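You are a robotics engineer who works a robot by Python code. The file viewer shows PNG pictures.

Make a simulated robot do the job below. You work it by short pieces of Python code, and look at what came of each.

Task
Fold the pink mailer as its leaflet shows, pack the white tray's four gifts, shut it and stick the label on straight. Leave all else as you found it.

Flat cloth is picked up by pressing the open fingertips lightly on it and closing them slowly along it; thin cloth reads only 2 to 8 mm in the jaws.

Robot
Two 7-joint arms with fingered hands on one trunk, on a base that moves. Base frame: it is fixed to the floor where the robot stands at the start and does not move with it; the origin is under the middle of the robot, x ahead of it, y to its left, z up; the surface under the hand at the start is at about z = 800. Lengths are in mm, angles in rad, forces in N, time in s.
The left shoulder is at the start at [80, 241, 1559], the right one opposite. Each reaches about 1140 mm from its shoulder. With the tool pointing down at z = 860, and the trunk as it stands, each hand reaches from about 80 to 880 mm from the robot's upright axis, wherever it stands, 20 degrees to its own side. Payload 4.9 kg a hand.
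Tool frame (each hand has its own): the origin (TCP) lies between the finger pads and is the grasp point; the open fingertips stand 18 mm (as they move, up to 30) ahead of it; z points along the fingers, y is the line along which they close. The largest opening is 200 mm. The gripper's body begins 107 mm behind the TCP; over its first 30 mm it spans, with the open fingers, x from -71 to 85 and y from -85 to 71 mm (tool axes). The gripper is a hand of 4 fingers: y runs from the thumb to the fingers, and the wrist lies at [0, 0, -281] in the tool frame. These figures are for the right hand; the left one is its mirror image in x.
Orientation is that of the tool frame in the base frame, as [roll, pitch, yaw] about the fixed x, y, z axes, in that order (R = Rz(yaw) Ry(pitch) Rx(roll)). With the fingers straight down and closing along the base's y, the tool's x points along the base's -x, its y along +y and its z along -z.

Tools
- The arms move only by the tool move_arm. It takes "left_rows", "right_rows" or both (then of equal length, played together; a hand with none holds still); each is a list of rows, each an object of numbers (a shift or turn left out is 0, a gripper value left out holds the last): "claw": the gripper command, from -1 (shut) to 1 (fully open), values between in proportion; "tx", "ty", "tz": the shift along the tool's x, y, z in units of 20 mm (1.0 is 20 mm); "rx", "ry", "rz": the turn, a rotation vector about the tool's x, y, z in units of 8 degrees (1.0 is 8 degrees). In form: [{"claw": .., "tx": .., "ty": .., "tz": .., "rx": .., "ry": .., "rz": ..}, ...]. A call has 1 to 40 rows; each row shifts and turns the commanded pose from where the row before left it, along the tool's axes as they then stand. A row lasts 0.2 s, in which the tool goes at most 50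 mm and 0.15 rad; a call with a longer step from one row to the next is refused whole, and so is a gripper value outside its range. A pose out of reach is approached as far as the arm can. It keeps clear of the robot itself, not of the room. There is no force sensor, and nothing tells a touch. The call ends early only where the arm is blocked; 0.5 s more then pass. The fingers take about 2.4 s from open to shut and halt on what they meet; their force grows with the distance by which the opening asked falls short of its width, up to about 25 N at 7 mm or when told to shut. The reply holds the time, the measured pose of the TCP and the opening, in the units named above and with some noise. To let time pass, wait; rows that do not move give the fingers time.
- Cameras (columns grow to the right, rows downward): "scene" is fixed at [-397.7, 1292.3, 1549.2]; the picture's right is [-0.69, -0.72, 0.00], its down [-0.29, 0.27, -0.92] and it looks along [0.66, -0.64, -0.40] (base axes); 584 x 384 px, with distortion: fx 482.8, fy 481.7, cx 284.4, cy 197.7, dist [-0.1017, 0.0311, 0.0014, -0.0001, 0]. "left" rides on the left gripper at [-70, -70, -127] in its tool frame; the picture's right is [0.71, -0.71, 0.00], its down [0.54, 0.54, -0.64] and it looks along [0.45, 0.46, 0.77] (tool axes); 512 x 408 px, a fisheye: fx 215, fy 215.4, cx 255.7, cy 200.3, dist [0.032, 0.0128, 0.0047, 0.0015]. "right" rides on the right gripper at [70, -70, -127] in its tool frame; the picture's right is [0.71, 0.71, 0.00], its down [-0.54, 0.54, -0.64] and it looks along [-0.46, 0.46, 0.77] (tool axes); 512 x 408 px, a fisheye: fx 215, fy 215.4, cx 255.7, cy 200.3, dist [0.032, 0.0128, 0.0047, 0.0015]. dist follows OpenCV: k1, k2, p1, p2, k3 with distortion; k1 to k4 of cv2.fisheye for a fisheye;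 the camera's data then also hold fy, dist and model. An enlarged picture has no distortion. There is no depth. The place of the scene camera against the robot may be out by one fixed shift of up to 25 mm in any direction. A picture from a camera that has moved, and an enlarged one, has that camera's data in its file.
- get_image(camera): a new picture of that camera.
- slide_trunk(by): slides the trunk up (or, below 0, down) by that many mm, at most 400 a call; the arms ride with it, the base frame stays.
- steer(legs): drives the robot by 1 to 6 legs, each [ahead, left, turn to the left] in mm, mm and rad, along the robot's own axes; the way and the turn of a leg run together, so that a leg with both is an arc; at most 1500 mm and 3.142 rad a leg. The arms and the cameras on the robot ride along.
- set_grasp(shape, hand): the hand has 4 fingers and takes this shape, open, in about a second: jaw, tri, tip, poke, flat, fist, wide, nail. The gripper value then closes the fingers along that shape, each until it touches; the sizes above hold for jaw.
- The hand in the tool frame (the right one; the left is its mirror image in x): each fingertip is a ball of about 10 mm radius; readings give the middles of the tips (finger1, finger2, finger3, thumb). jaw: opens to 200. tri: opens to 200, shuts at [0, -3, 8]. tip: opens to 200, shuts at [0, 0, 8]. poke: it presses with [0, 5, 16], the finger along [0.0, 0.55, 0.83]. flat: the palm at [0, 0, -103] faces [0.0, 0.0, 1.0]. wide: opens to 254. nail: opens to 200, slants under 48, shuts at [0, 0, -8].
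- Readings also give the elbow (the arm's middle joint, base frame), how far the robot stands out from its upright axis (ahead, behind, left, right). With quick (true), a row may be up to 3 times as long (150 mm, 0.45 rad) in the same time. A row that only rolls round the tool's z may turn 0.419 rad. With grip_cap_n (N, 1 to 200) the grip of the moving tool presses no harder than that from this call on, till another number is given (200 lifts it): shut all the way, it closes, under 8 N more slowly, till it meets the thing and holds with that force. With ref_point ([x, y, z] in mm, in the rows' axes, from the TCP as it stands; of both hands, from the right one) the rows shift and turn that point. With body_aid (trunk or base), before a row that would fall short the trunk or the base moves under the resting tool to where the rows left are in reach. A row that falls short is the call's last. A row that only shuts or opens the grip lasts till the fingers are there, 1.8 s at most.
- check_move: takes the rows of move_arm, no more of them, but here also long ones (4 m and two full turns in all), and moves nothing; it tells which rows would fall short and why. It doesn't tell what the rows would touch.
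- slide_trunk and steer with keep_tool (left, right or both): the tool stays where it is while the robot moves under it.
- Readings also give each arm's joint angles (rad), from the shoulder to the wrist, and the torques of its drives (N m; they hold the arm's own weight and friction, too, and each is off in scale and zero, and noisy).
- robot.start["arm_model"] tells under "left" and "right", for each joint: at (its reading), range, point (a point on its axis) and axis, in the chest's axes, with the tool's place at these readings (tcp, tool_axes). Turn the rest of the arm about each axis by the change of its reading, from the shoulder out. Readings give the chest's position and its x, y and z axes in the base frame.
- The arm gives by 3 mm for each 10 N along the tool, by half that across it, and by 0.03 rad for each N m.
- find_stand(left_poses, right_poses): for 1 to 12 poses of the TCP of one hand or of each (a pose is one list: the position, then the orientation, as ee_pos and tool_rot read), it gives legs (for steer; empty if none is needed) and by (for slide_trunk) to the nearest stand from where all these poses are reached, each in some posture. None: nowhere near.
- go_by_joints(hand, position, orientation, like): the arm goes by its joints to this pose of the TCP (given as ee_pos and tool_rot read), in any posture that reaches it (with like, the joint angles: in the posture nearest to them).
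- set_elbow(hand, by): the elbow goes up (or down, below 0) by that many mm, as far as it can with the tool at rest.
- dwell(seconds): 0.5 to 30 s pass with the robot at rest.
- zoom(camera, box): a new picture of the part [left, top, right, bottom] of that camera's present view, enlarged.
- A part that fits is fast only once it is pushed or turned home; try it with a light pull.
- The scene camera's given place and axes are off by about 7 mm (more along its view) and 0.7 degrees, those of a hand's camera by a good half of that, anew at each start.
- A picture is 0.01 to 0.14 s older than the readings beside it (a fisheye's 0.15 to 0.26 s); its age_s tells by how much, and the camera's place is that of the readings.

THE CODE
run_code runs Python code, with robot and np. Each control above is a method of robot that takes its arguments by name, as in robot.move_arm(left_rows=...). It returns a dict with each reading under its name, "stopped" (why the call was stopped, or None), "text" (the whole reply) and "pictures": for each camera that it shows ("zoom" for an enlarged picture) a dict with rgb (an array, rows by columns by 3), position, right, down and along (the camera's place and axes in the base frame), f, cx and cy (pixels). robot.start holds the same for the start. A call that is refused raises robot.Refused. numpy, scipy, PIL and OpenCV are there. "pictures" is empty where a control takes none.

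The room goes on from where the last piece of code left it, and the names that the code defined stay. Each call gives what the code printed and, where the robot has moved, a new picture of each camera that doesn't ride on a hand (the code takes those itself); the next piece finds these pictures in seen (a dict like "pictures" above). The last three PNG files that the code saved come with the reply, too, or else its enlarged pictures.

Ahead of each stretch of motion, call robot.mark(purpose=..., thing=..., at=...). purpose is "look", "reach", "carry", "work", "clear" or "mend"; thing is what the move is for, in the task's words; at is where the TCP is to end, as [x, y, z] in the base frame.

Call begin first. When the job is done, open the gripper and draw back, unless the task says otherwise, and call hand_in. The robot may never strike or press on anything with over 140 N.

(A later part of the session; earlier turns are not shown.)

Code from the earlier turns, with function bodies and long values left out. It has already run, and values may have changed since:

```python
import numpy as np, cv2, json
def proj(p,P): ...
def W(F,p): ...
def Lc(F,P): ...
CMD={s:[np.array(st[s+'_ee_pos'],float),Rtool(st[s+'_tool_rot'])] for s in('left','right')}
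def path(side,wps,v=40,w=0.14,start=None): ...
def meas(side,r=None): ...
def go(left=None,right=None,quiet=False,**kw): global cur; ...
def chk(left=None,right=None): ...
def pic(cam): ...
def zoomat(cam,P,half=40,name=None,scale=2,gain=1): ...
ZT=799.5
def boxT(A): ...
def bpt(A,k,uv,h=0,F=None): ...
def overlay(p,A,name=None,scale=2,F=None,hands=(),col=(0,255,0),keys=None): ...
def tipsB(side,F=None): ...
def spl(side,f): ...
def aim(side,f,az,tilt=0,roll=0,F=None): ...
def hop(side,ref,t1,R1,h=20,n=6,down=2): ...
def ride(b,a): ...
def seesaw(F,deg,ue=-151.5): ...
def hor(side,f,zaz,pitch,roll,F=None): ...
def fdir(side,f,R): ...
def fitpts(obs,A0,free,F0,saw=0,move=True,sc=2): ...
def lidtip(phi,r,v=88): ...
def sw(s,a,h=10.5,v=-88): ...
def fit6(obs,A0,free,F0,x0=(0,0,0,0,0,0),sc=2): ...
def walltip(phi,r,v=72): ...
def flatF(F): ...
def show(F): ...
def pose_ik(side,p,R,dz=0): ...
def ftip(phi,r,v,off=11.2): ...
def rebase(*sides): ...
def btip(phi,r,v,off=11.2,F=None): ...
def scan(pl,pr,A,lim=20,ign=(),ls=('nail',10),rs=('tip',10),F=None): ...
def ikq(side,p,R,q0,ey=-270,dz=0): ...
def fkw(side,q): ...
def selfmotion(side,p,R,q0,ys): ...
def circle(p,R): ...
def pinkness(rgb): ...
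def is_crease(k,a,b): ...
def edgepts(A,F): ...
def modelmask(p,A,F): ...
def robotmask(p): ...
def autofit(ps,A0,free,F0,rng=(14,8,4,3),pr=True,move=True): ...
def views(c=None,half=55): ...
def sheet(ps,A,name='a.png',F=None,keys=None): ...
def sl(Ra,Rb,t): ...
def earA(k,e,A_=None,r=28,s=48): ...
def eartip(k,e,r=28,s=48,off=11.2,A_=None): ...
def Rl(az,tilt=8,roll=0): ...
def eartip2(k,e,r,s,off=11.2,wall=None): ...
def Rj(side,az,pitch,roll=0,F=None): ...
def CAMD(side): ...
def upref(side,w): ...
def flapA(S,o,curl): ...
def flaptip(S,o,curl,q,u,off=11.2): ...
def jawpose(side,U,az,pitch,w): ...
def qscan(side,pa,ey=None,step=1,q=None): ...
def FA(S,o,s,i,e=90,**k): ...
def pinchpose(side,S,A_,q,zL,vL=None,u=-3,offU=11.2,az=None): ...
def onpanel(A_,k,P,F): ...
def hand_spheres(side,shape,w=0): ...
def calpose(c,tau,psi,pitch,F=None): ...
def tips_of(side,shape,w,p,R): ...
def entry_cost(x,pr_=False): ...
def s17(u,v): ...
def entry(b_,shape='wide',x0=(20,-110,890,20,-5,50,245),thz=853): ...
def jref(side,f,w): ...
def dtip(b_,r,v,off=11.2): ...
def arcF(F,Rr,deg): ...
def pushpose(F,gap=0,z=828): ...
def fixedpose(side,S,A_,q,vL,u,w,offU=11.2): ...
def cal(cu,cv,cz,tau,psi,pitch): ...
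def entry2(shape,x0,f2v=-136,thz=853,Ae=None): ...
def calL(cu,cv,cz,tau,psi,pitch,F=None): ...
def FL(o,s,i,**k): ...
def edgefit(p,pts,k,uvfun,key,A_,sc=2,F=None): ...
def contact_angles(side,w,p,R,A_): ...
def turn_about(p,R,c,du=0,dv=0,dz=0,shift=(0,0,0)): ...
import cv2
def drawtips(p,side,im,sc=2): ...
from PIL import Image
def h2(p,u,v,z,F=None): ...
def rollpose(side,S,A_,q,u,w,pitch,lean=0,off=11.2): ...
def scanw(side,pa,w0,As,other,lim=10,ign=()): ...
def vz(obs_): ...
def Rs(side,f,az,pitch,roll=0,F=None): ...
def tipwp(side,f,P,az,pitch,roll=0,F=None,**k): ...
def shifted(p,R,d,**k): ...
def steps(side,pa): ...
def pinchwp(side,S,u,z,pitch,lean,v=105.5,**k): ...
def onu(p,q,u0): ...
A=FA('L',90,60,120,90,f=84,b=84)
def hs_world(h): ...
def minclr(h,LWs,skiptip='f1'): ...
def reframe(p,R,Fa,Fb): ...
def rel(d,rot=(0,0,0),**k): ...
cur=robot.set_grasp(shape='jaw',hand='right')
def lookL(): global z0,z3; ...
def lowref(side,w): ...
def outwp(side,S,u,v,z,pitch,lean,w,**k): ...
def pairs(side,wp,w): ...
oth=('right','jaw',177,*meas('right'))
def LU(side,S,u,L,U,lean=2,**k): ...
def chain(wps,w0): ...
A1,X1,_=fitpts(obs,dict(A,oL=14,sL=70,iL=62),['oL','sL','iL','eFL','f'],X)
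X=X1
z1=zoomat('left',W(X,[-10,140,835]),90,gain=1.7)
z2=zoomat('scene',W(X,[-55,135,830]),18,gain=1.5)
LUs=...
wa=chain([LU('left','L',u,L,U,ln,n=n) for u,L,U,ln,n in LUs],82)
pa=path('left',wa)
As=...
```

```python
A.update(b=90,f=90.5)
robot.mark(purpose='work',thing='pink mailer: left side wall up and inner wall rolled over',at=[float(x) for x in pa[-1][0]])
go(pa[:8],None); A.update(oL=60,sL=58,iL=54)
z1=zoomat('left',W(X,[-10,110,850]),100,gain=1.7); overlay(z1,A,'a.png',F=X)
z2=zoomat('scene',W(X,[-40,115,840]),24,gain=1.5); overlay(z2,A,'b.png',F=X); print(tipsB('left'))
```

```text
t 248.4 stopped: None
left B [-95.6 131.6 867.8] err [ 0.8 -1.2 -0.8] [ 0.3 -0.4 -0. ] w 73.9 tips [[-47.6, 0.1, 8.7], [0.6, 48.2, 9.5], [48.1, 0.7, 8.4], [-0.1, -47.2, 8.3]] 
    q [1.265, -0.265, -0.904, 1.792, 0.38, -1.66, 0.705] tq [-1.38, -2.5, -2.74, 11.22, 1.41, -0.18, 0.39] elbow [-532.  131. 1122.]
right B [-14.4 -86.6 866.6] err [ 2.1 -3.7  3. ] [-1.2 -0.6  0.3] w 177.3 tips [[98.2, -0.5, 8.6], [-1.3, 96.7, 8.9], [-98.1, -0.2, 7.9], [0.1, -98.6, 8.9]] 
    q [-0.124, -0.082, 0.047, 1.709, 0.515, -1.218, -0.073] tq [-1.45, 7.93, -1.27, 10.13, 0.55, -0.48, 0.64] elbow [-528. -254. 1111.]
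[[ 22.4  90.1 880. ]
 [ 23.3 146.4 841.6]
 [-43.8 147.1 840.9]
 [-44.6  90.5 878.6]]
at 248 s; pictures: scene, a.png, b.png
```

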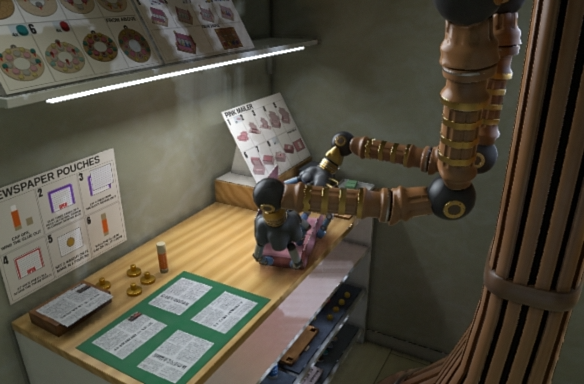

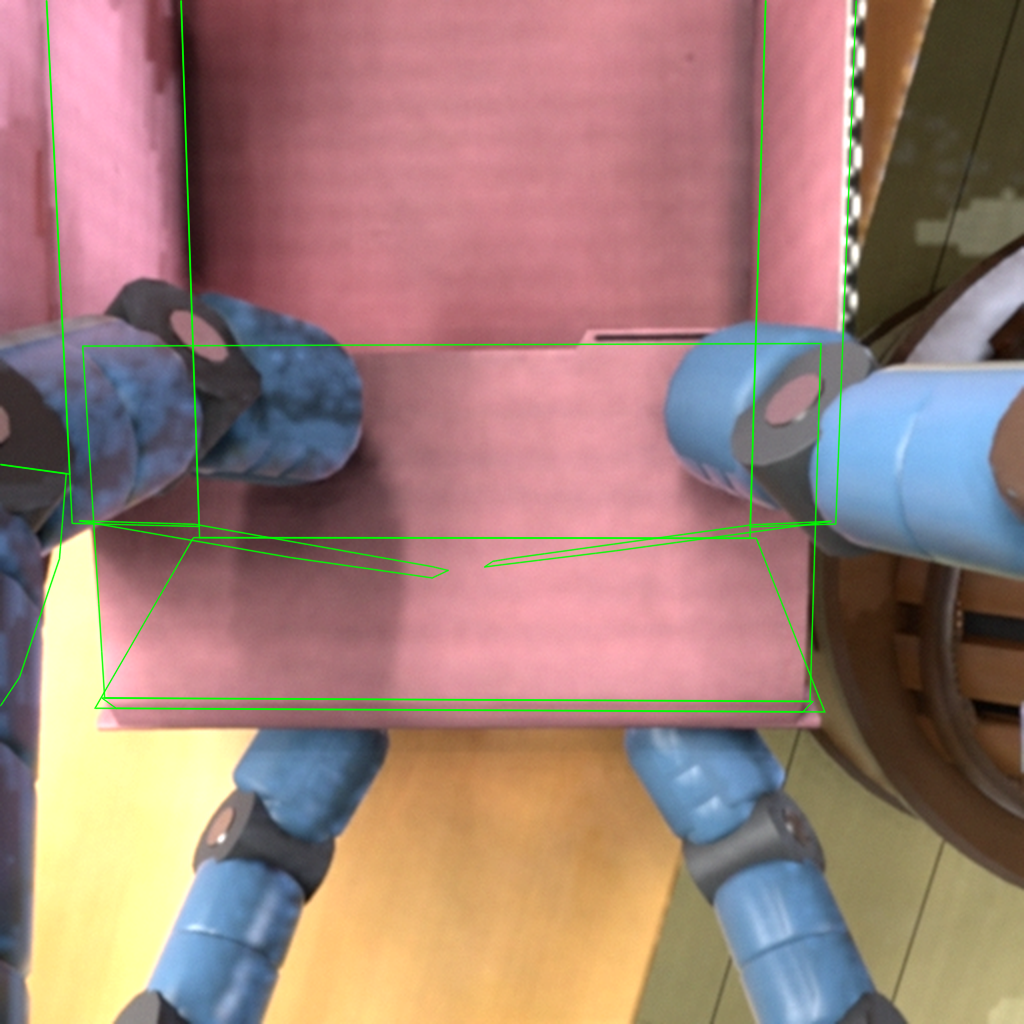

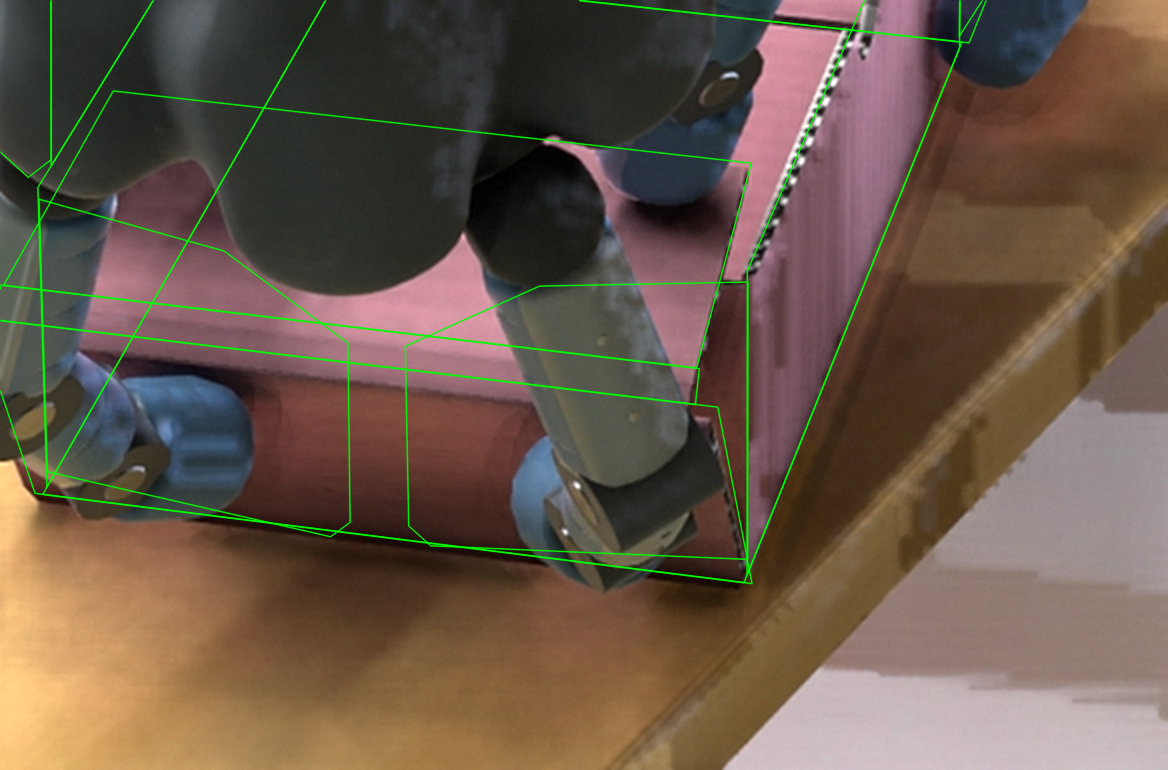

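```python
go(pa[8:],None); A.update(oL=90,sL=76,iL=74,eFL=88,eBL=88)
z1=zoomat('left',W(X,[-6,95,830]),70,gain=1.8); overlay(z1,A,'a.png',F=X,keys=['iL','sL','oL','base','f','b'])
z2=zoomat('scene',W(X,[0,100,850]),24,gain=1.5); overlay(z2,A,'b.png',F=X); print(tipsB('left'),tipsB('right'))
```

```text
t 250.5 stopped: None
left B [-81.2 107.  838. ] err [ 2.5  0.6 -0.2] [ 0.4 -0.6  0.1] w 55.4 tips [[-24.7, -1.6, 3.0], [3.1, 27.1, 2.4], [26.8, 3.6, 2.4], [-1.0, -29.8, 3.7]] 
    q [1.194, -0.119, -1.328, 1.712, -0.079, -1.614, 1.18] tq [-2.12, -4.17, -1.32, 11.72, 1.02, 0.38, 0.44] elbow [-512.  173. 1115.]
right B [-14.3 -86.2 867.9] err [ 2.2 -3.3  4.3] [-1.2 -0.6  0.4] w 178.2 tips [[98.2, -0.5, 8.6], [0.1, 98.8, 7.9], [-98.0, 0.6, 8.8], [0.4, -98.7, 7.8]] 
    q [-0.122, -0.08, 0.049, 1.709, 0.515, -1.222, -0.077] tq [-2.61, 6.54, -2.15, 9.23, 0.72, -1.03, 0.64] elbow [-528. -254. 1111.]
[[ 12.7  76.7 836.9]
 [ 13.3 116.6 835.1]
 [-20.  116.7 833.5]
 [-24.   73.4 834.7]] [[  20.   -18.5  906. ]
 [  99.  -133.5  900. ]
 [   5.4 -192.3  816. ]
 [ -74.3  -77.7  823.5]]
at 251 s; pictures: scene, a.png, b.png
```

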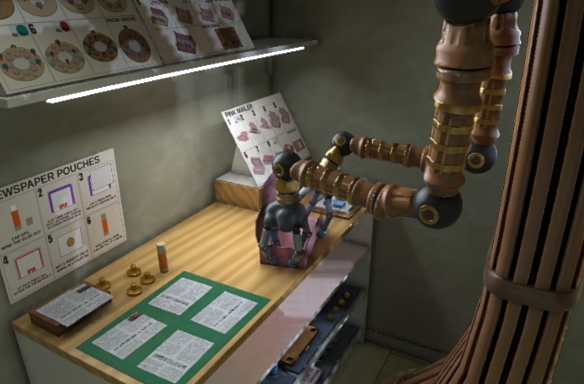

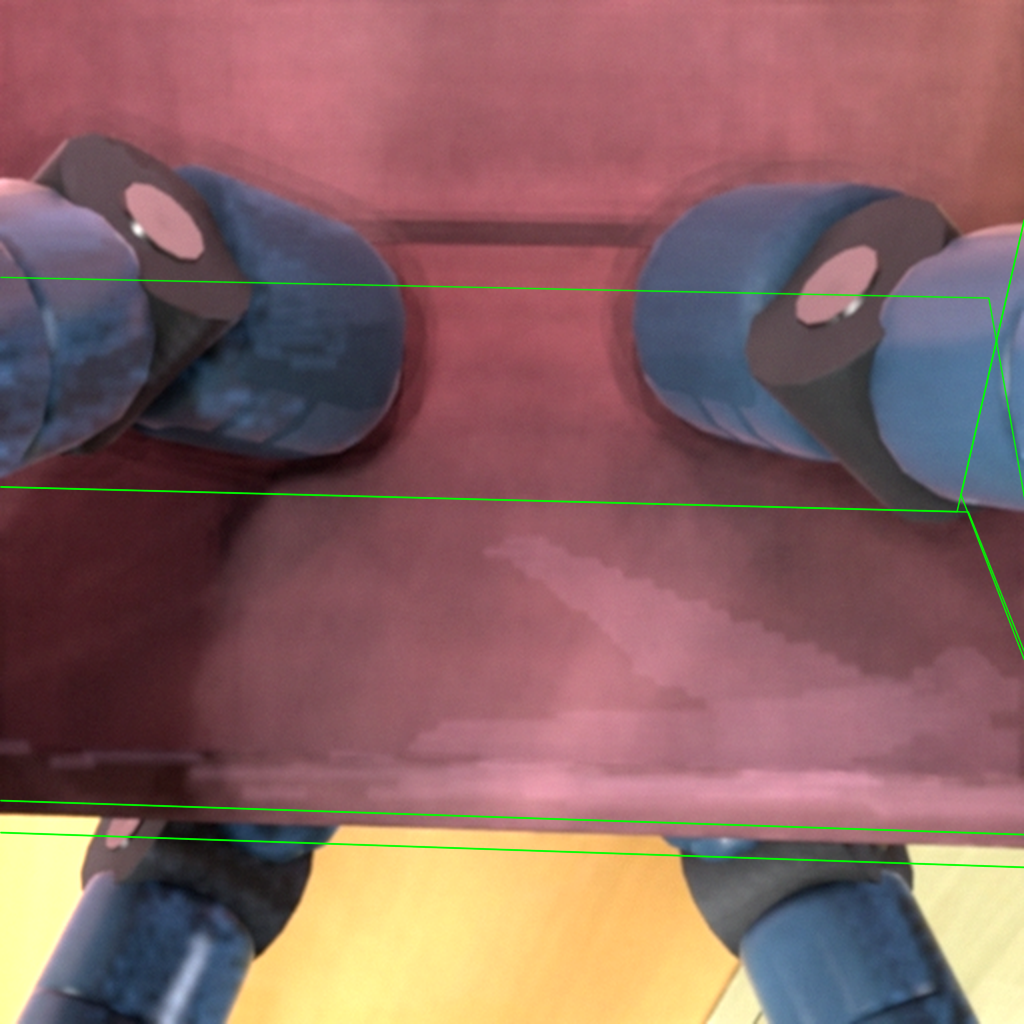

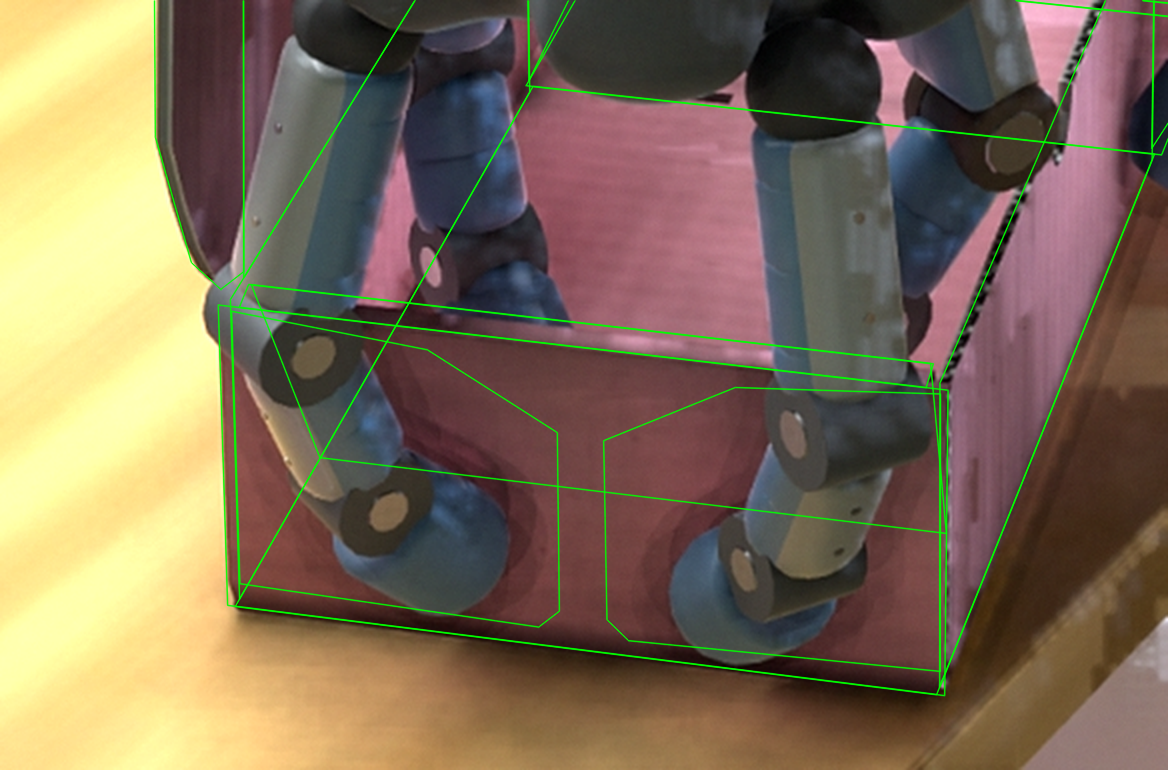

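```python
T,R=meas('left'); tp=np.array(cur['left_fingertips'])@R.T+T
def circ(p,P,r,name,A_=None,keys=None):
    im=overlay(p,A_,None,F=X,keys=keys)
    for c in P:
        q=(proj(p,c)+.5)*2-.5; cv2.circle(im,(int(q[0]),int(q[1])),int(r*p['f']*2/((c-p['position'])@p['along'])),(255,255,0),1,cv2.LINE_AA)
    Image.fromarray(im).save(name)
circ(z1,tp,11.3,'a.png',A,['iL','sL','oL','base']); circ(z2,tp,11.3,'b.png')
for ph in (225,230,235,240,250,260): print(ph,(proj(z1,bpt(dict(A,sL=80,iL=ph-170),'iL',(-6,239.3),-1.15))*2).round())
print(Lc(X,z1['position']))
```

```text
225 [499. 208.]
230 [500. 229.]
235 [501. 253.]
240 [502. 279.]
250 [502. 336.]
260 [502. 399.]
[-10.7095856    0.41912288 965.18365732]
at 251 s; pictures: a.png, b.png
```

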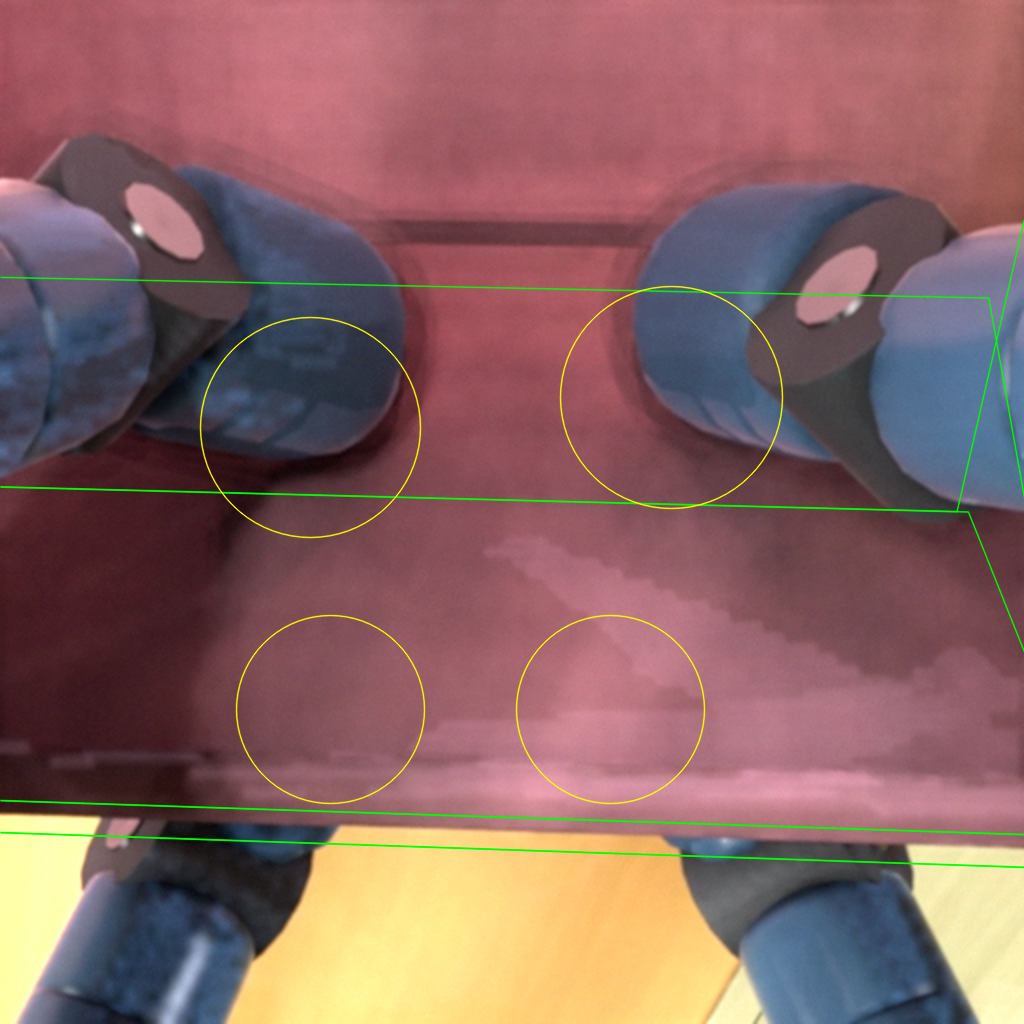

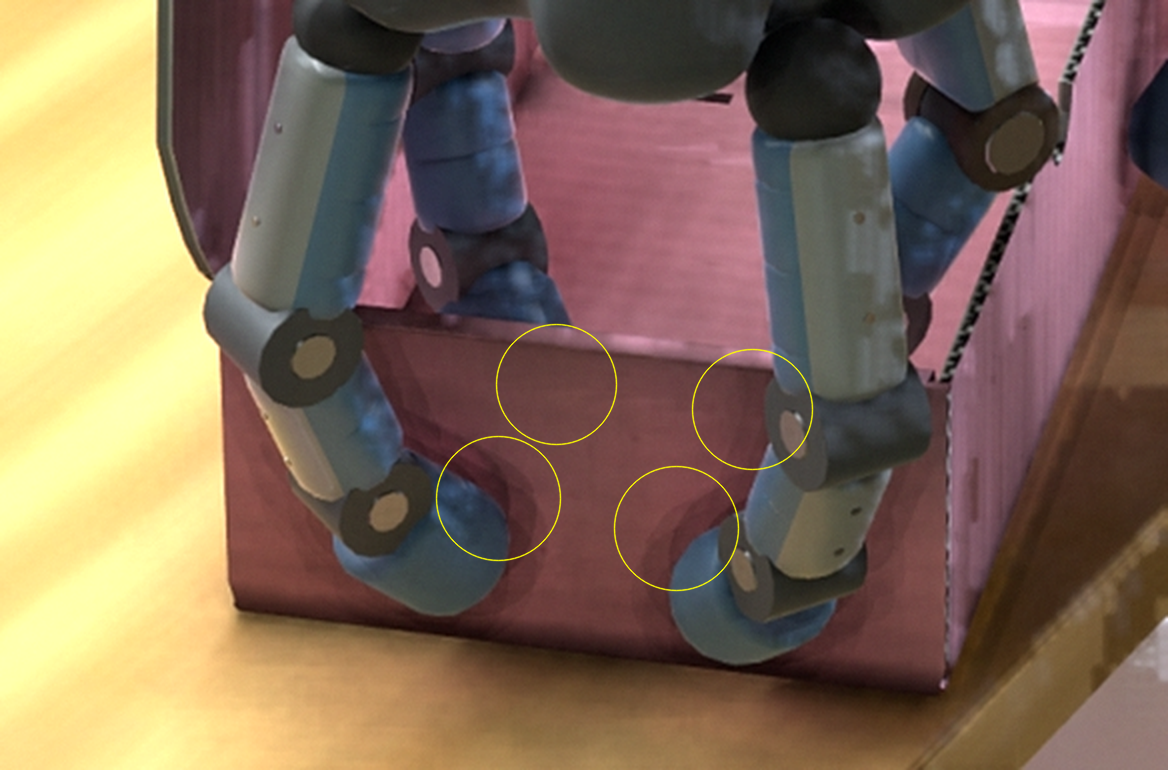

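```python
r=robot.get_image(camera='left'); print(r['text'][:700]); print(r.keys())
```

```text
taken
dict_keys(['stopped', 'text', 'taken', 'pictures'])
at 251 s; pictures: none, as the robot has not moved
```

```python
def tipsnow(side):
    r=robot.check_move(**{side+'_rows':[dict(tx=0)]})
    import re,json
    t=[l for l in r['text'].split('\n') if 'fingertips' in l and side in l][0]
    return np.array(json.loads(t[t.index('[['):]))
tp=tipsnow('left'); print((Lc(X,tp)-[0,0,ZT]).round(1))
z1=zoomat('left',W(X,[-6,95,830]),70,gain=1.8); circ(z1,tp,11.3,'a.png',A,['iL','sL','oL','base'])
```

```text
[[ 23.   66.9  32.5]
 [ 24.9 121.   29.5]
 [-31.7 120.9  26.5]
 [-29.8  69.   32.5]]
at 251 s; pictures: scene, a.png
```

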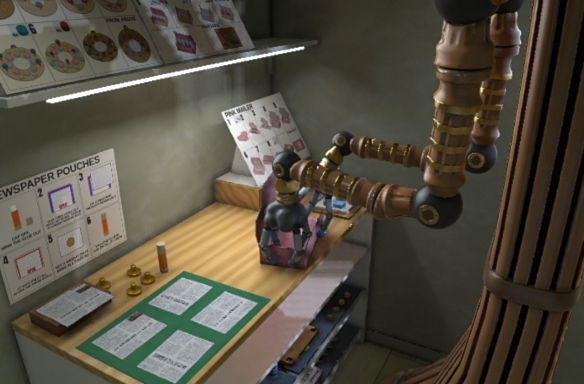

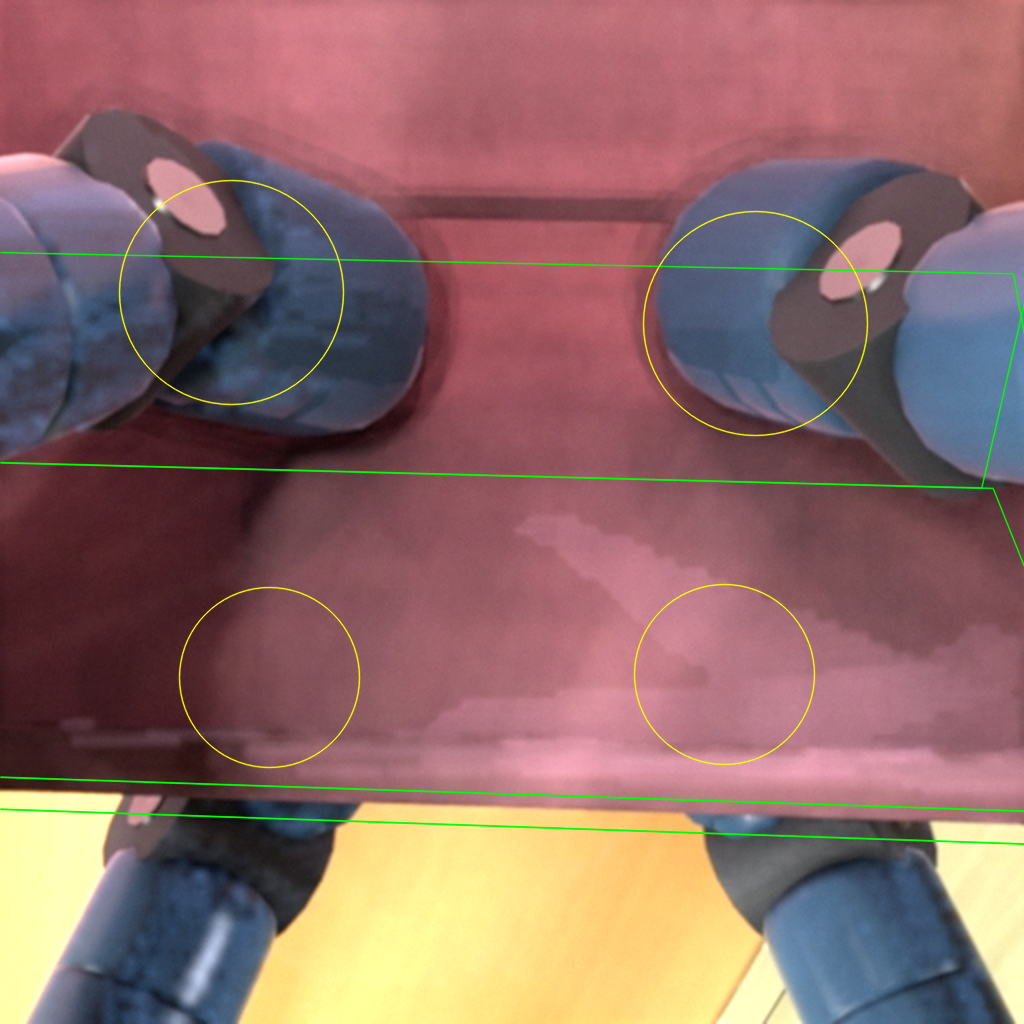

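```python
LUs=[(-6,(120.8,24.5),(76.3,26.5),2,2),(-6,(120.8,21),(83.5,22.5),2,2),(-6,(120.8,19),(90,20),2,2)]
wa=chain([LU('left','L',u,L,U,ln,n=n) for u,L,U,ln,n in LUs],54)
wa.append(dict(n=2,g=15,g0=wa[-1]['g']))
pa=path('left',wa); print(steps('left',pa))
scanw('left',pa,54,FA('L',90,88,88,90),oth,lim=1)
go(pa,None); A.update(oL=90,sL=88,iL=91,eFL=90,eBL=90)
print((Lc(X,tipsnow('left'))-[0,0,ZT]).round(1)); lookL()
z1=zoomat('left',W(X,[-6,100,820]),70,gain=1.8); overlay(z1,A,'b.png',F=X,keys=['iL','sL','oL','base','f','b'])
```

```text
[(3, np.float64(0.6)), (3, np.float64(0.6)), (3, np.float64(0.1)), (3, np.float64(0.1)), (2, np.float64(0.2)), (2, np.float64(0.2)), (0, np.float64(0.0)), (0, np.float64(0.0))]
0 48 [(-1.5, 'l:palm', 'dL'), (-0.6, 'l:palm', 'lid'), (17.4, 'cam', 'f1.mid')]
1 43 [(-1.4, 'l:palm', 'dL'), (-0.4, 'l:palm', 'lid'), (0.9, 'l:f2.tip', 'oL'), (15.9, 'cam', 'f1.mid')]
2 38 [(-1.4, 'l:palm', 'dL'), (0.1, 'l:palm', 'lid'), (1.0, 'l:f3.tip', 'oL'), (16.3, 'cam', 'f1.mid')]
3 33 [(-1.3, 'l:palm', 'dL'), (0.6, 'l:palm', 'lid'), (0.9, 'l:f3.tip', 'oL'), (16.5, 'cam', 'f1.mid')]
4 28 [(-1.3, 'l:palm', 'dL'), (1.0, 'l:f2.tip', 'oL'), (16.7, 'cam', 'f1.mid')]
5 24 [(-1.9, 'l:th.tip', 'iL'), (-1.3, 'l:palm', 'dL'), (0.9, 'l:f2.tip', 'oL'), (17.0, 'cam', 'f1.mid')]
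6 19 [(-3.4, 'l:th.tip', 'iL'), (-1.3, 'l:palm', 'dL'), (-0.6, 'l:f2.tip', 'oL'), (17.0, 'cam', 'f1.mid')]
7 15 [(-5.0, 'l:th.tip', 'iL'), (-2.1, 'l:f2.tip', 'oL'), (-1.3, 'l:palm', 'dL'), (17.0, 'cam', 'f1.mid')]
t 252.9 stopped: None
left B [-82.7 112.8 830.3] err [ 3.7 -3.5  3.3] [-0.5 -0.7 -0.2] w 46.3 tips [[-27.2, -2.4, 4.7], [0.0, 25.0, 4.8], [24.8, 0.2, 5.0], [0.2, -28.6, 5.0]] 
    q [1.192, -0.11, -1.328, 1.693, -0.084, -1.606, 1.182] tq [1.4, 1.19, 2.09, 7.61, -1.48, -0.66, 0.43] elbow [-510.  178. 1113.]
right B [-15.7 -86.6 867.9] err [ 0.8 -3.7  4.3] [-1.1 -0.8  0.3] w 177.3 tips [[98.2, -0.5, 8.6], [0.2, 98.9, 8.1], [-98.0, 0.6, 8.8], [0.2, -99.3, 8.4]] 
    q [-0.124, -0.082, 0.045, 1.71, 0.511, -1.215, -0.072] tq [-1.45, 7.07, -1.0, 9.75, 0.37, -0.85, 0.59] elbow [-529. -255. 1111.]
[[ 12.2  85.4  24.5]
 [ 12.4 121.7  22.5]
 [-21.8 121.7  22.5]
 [-22.3  86.8  23.5]]
[[  18.7  -18.5  906.1]
 [  97.6 -133.5  900.2]
 [   4.  -192.2  816. ]
 [ -75.8  -77.2  822.4]]
[[ 13.9  80.2 827.3]
 [ 14.3 118.7 825.5]
 [-20.8 118.8 823.7]
 [-23.9  81.1 825.3]]
['time: 252.9']
at 254 s; pictures: scene, c.png, a.png, b.png
```

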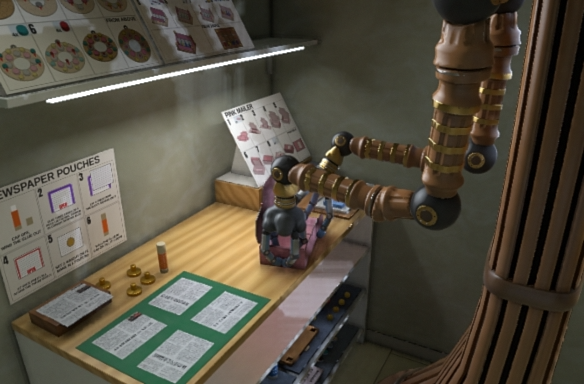

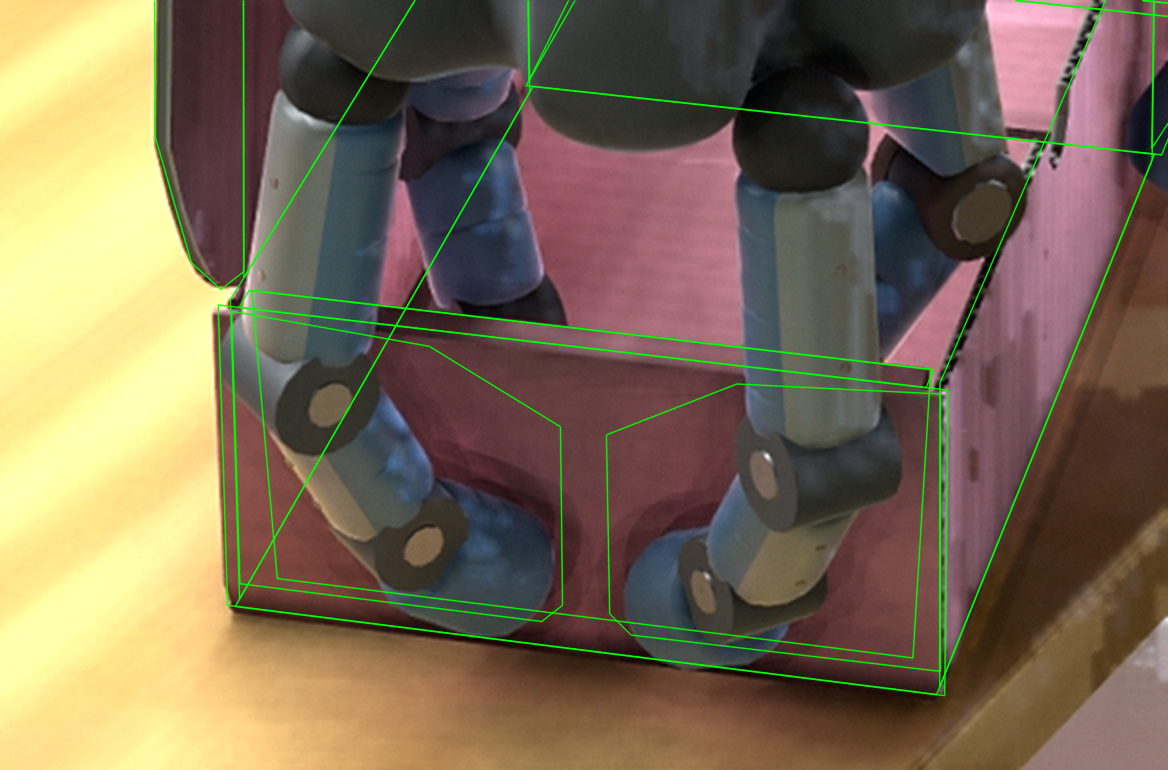

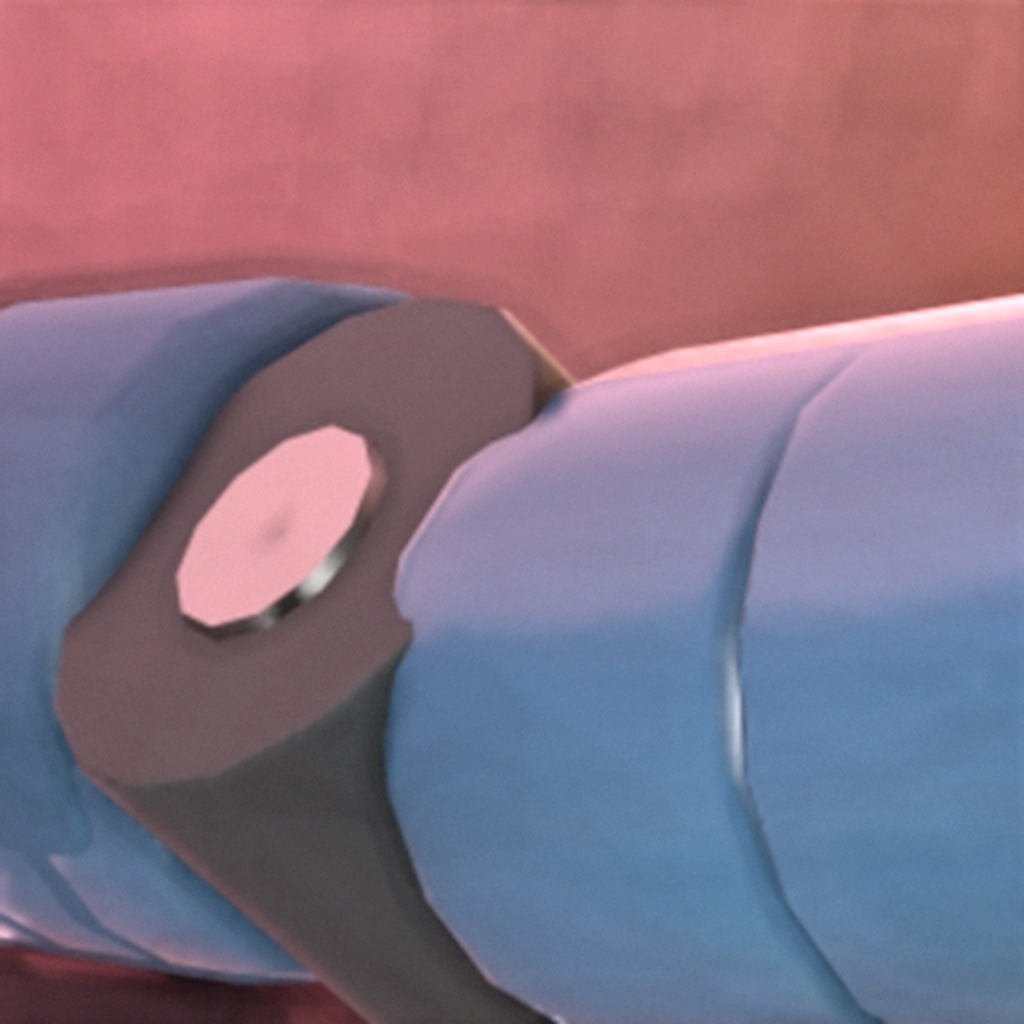

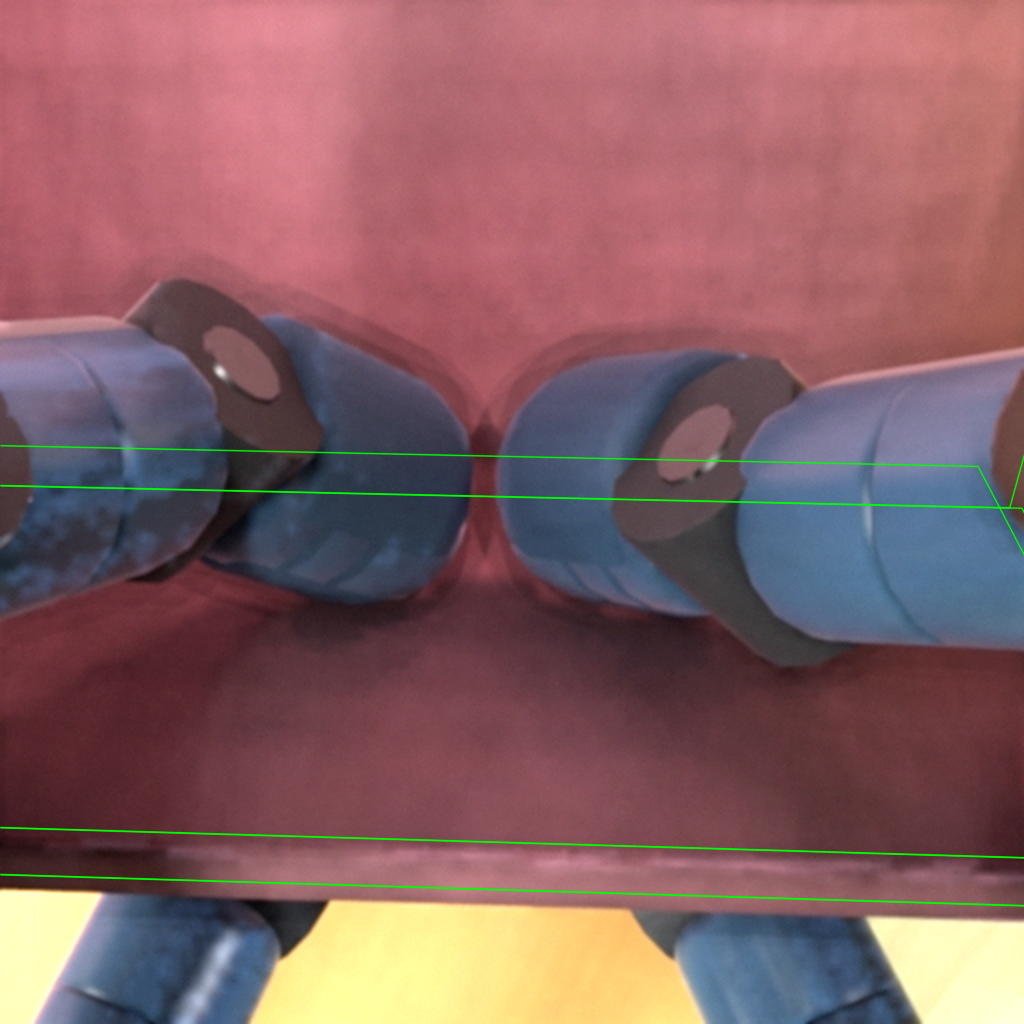

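```python
z3=zoomat('left',W(X,[-5,98,803]),14,gain=2.2); 
im=overlay(z3,None,None)
for vv in (92,94,96,98,100.2,103.8):
    q=(proj(z3,W(X,[-5,vv,ZT+2.3]))+.5)*2; cv2.line(im,(int(q[0])+150,int(q[1])),(int(q[0])+190,int(q[1])),(0,255,0),1); cv2.putText(im,str(vv),(int(q[0])+195,int(q[1])+4),0,.6,(0,255,0),1)
Image.fromarray(im).save('a.png')
pr_=pic('right'); print(proj(pr_,W(X,[35,100,803])),proj(pr_,W(X,[-35,100,803])),Lc(X,pr_['position']))
z4=zoomat('right',W(X,[35,100,803]),30,'b.png',gain=2.5)
z5=zoomat('scene',W(X,[-5,104,864]),9,'c.png',gain=1.6)
for s in (60,70,80,90,100):
    A_=dict(A,sL=s,iL=178-s)
    c=proj(z5,bpt(A_,'oL',(-5,172),-1.15))*2; d=proj(z5,bpt(A_,'iL',(-5,178.3),-1.15))*2; b=proj(z5,bpt(A_,'sL',(-5,178.3),-1.15))*2
    print(s,c.round(),b.round(),d.round())
```

```text
[321.83184401   3.75575693] [283.49045365 -46.27118205] [-110.61317523  -77.0442678   971.34699752]
60 [575. 415.] [589. 349.] [594. 349.]
70 [575. 415.] [591. 354.] [595. 356.]
80 [575. 415.] [592. 361.] [596. 364.]
90 [575. 415.] [593. 369.] [596. 373.]
100 [575. 415.] [593. 378.] [596. 383.]
at 254 s; pictures: a.png, b.png, c.png
```

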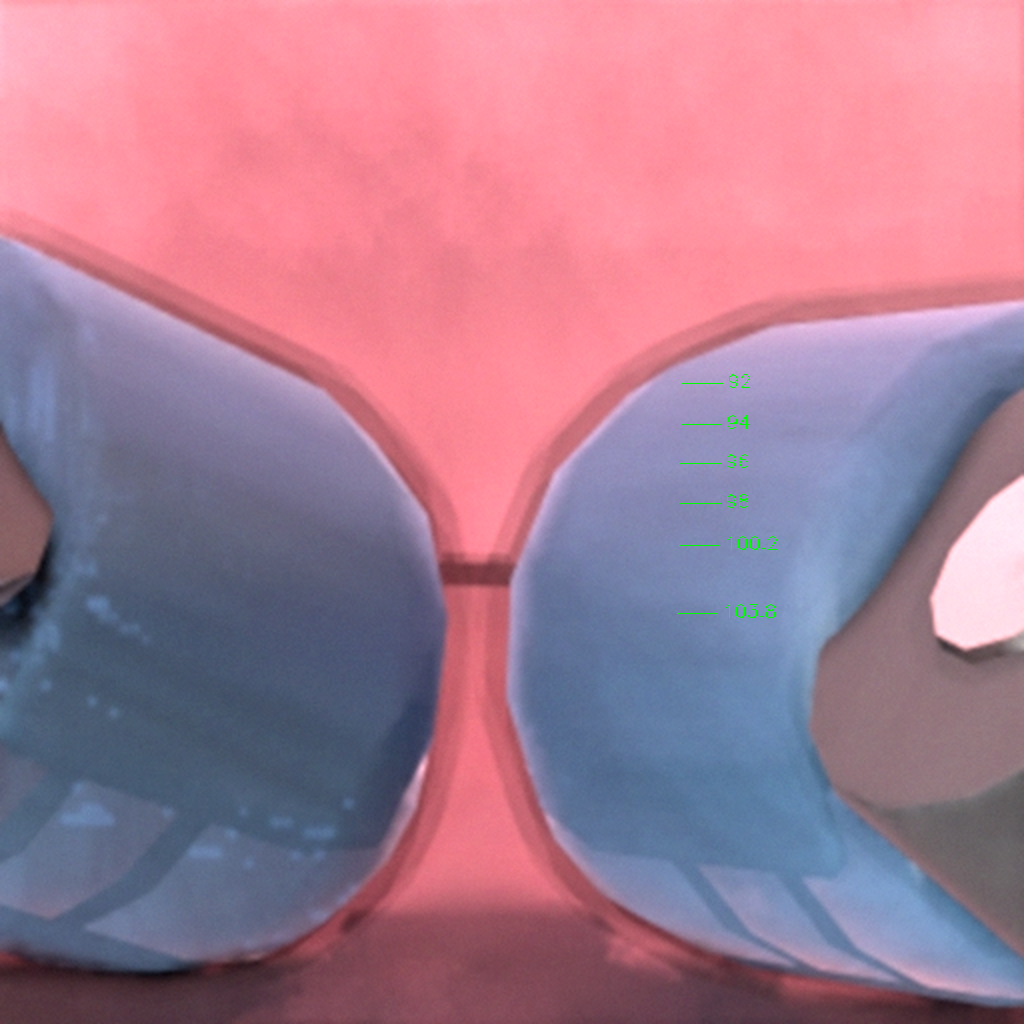

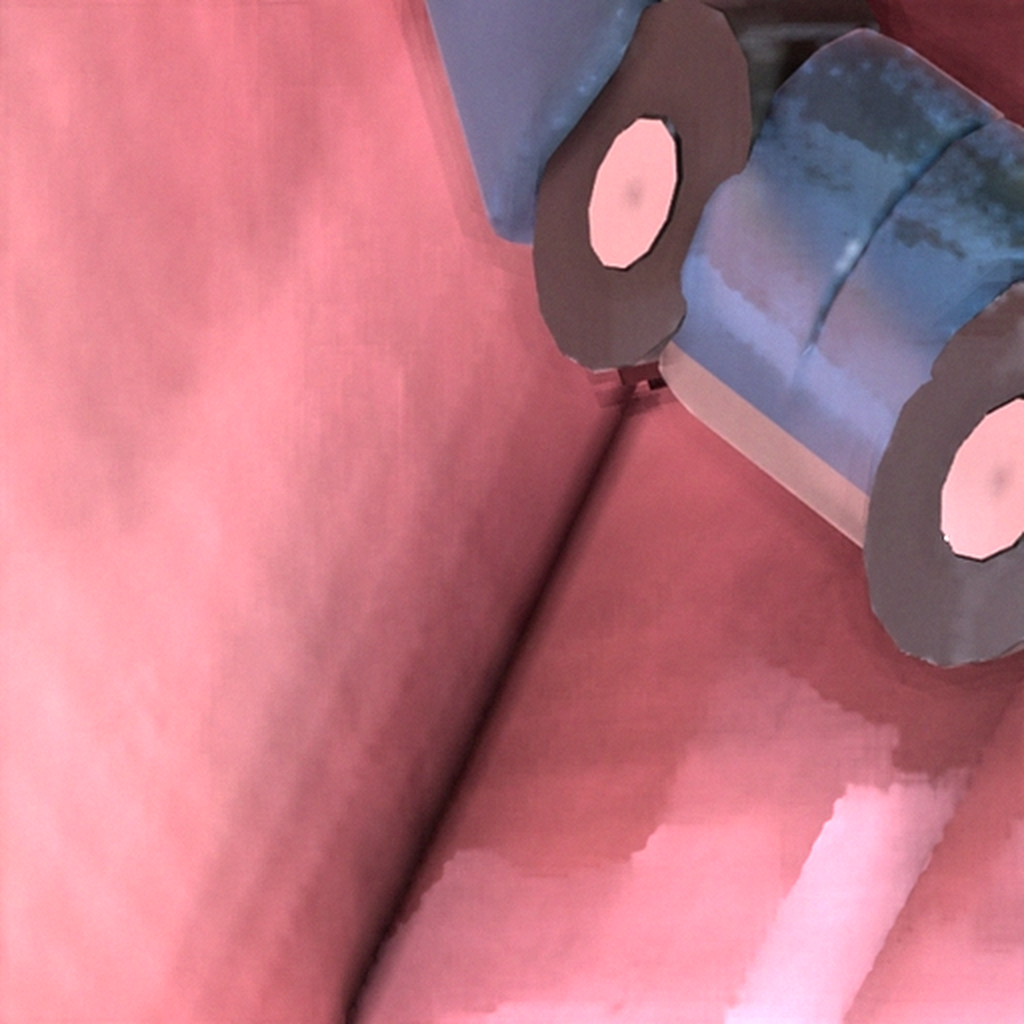

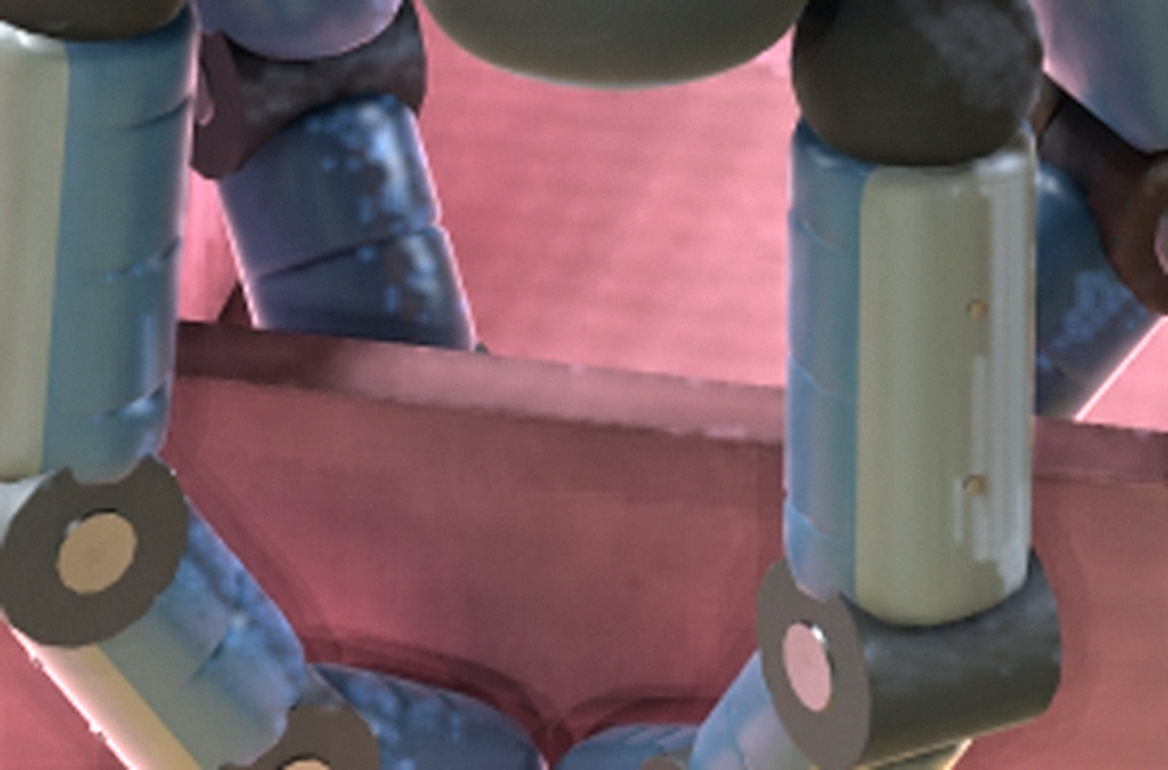

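```python
p,R=CMD['left']
pa=path('left',[dict(p=p+[0,0,-4.5],R=R,n=3,g=0),dict(n=1)])
robot.mark(purpose='work',thing='pink mailer: press the left inner wall against the ears and down',at=[float(x) for x in pa[-1][0]])
go(pa,None); print(cur['text'][-420:])
print((Lc(X,tipsnow('left'))-[0,0,ZT]).round(1))
def gap(name='a.png',u=-5):
    z3=zoomat('left',W(X,[u,98,803]),14,gain=2.0); im=overlay(z3,None,None)
    for vv in (92,94,96,98,100.2,103.8):
        q=(proj(z3,W(X,[u,vv,ZT+2.3]))+.5)*2; cv2.line(im,(int(q[0])+150,int(q[1])),(int(q[0])+190,int(q[1])),(0,255,0),1); cv2.putText(im,str(vv),(int(q[0])+195,int(q[1])+4),0,.6,(0,255,0),1)
    Image.fromarray(im).save(name)
gap(); z5=zoomat('scene',W(X,[-5,104,864]),9,'c.png',gain=1.6); z1=zoomat('left',W(X,[-6,100,820]),80,'b.png',gain=1.8)
```

```text
t 255.1 stopped: None
left B [-82.4 117.  825.9] err [4.  0.8 3.4] [ 0.2 -0.5  0. ] w 38.8 tips [[-14.9, -2.2, -0.5], [2.2, 14.5, 1.4], [15.5, 1.8, 1.2], [-0.4, -16.3, 1.6]] 
    q [1.19, -0.108, -1.325, 1.681, -0.094, -1.599, 1.183] tq [-3.24, -4.52, -1.53, 6.76, 0.93, -0.68, 0.38] elbow [-510.  180. 1114.]
right B [-15.8 -86.2 867.8] err [ 0.7 -3.3  4.2] [-1.1 -0.7  0.5] w 177.2 tips [[98.2, -0.5, 8.6], [0.2, 98.9, 8.1], [-98.4, 0.0, 7.9], [0.2, -99.3, 8.4]] 
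    q [-0.124, -0.08, 0.047, 1.709, 0.515, -1.218, -0.077] tq [-1.4, 7.64, -0.89, 9.56, 0.44, -0.92, 0.68] elbow [-529. -255. 1109.]
ght_joint torques: [-1.4, 7.64, -0.89, 9.56, 0.44, -0.92, 0.68]
right_elbow: [148.2, -30.4, 1109.4]
left joints allow a turn about the tool's z of: [4.189, -2.618]
trunk travel left (down, up): [-577.0, 263.0]
robot x, y, heading: [-3.8, 180.0, 0.282]
stands out: [706.0, 300.0, 342.0, 329.0]
chest position: [-0.0, 179.2, 1558.9]
chest axes: [[0.9608, 0.2773, -0.0013], [-0.2773, 0.9608, 0.0003], [0.0013, 0.0001, 1.0]]
[[  5.2  93.2  23.5]
 [  4.7 117.   21.5]
 [-14.1 117.   21.5]
 [-15.8  93.3  21.5]]
at 255 s; pictures: scene, a.png, c.png, b.png
```

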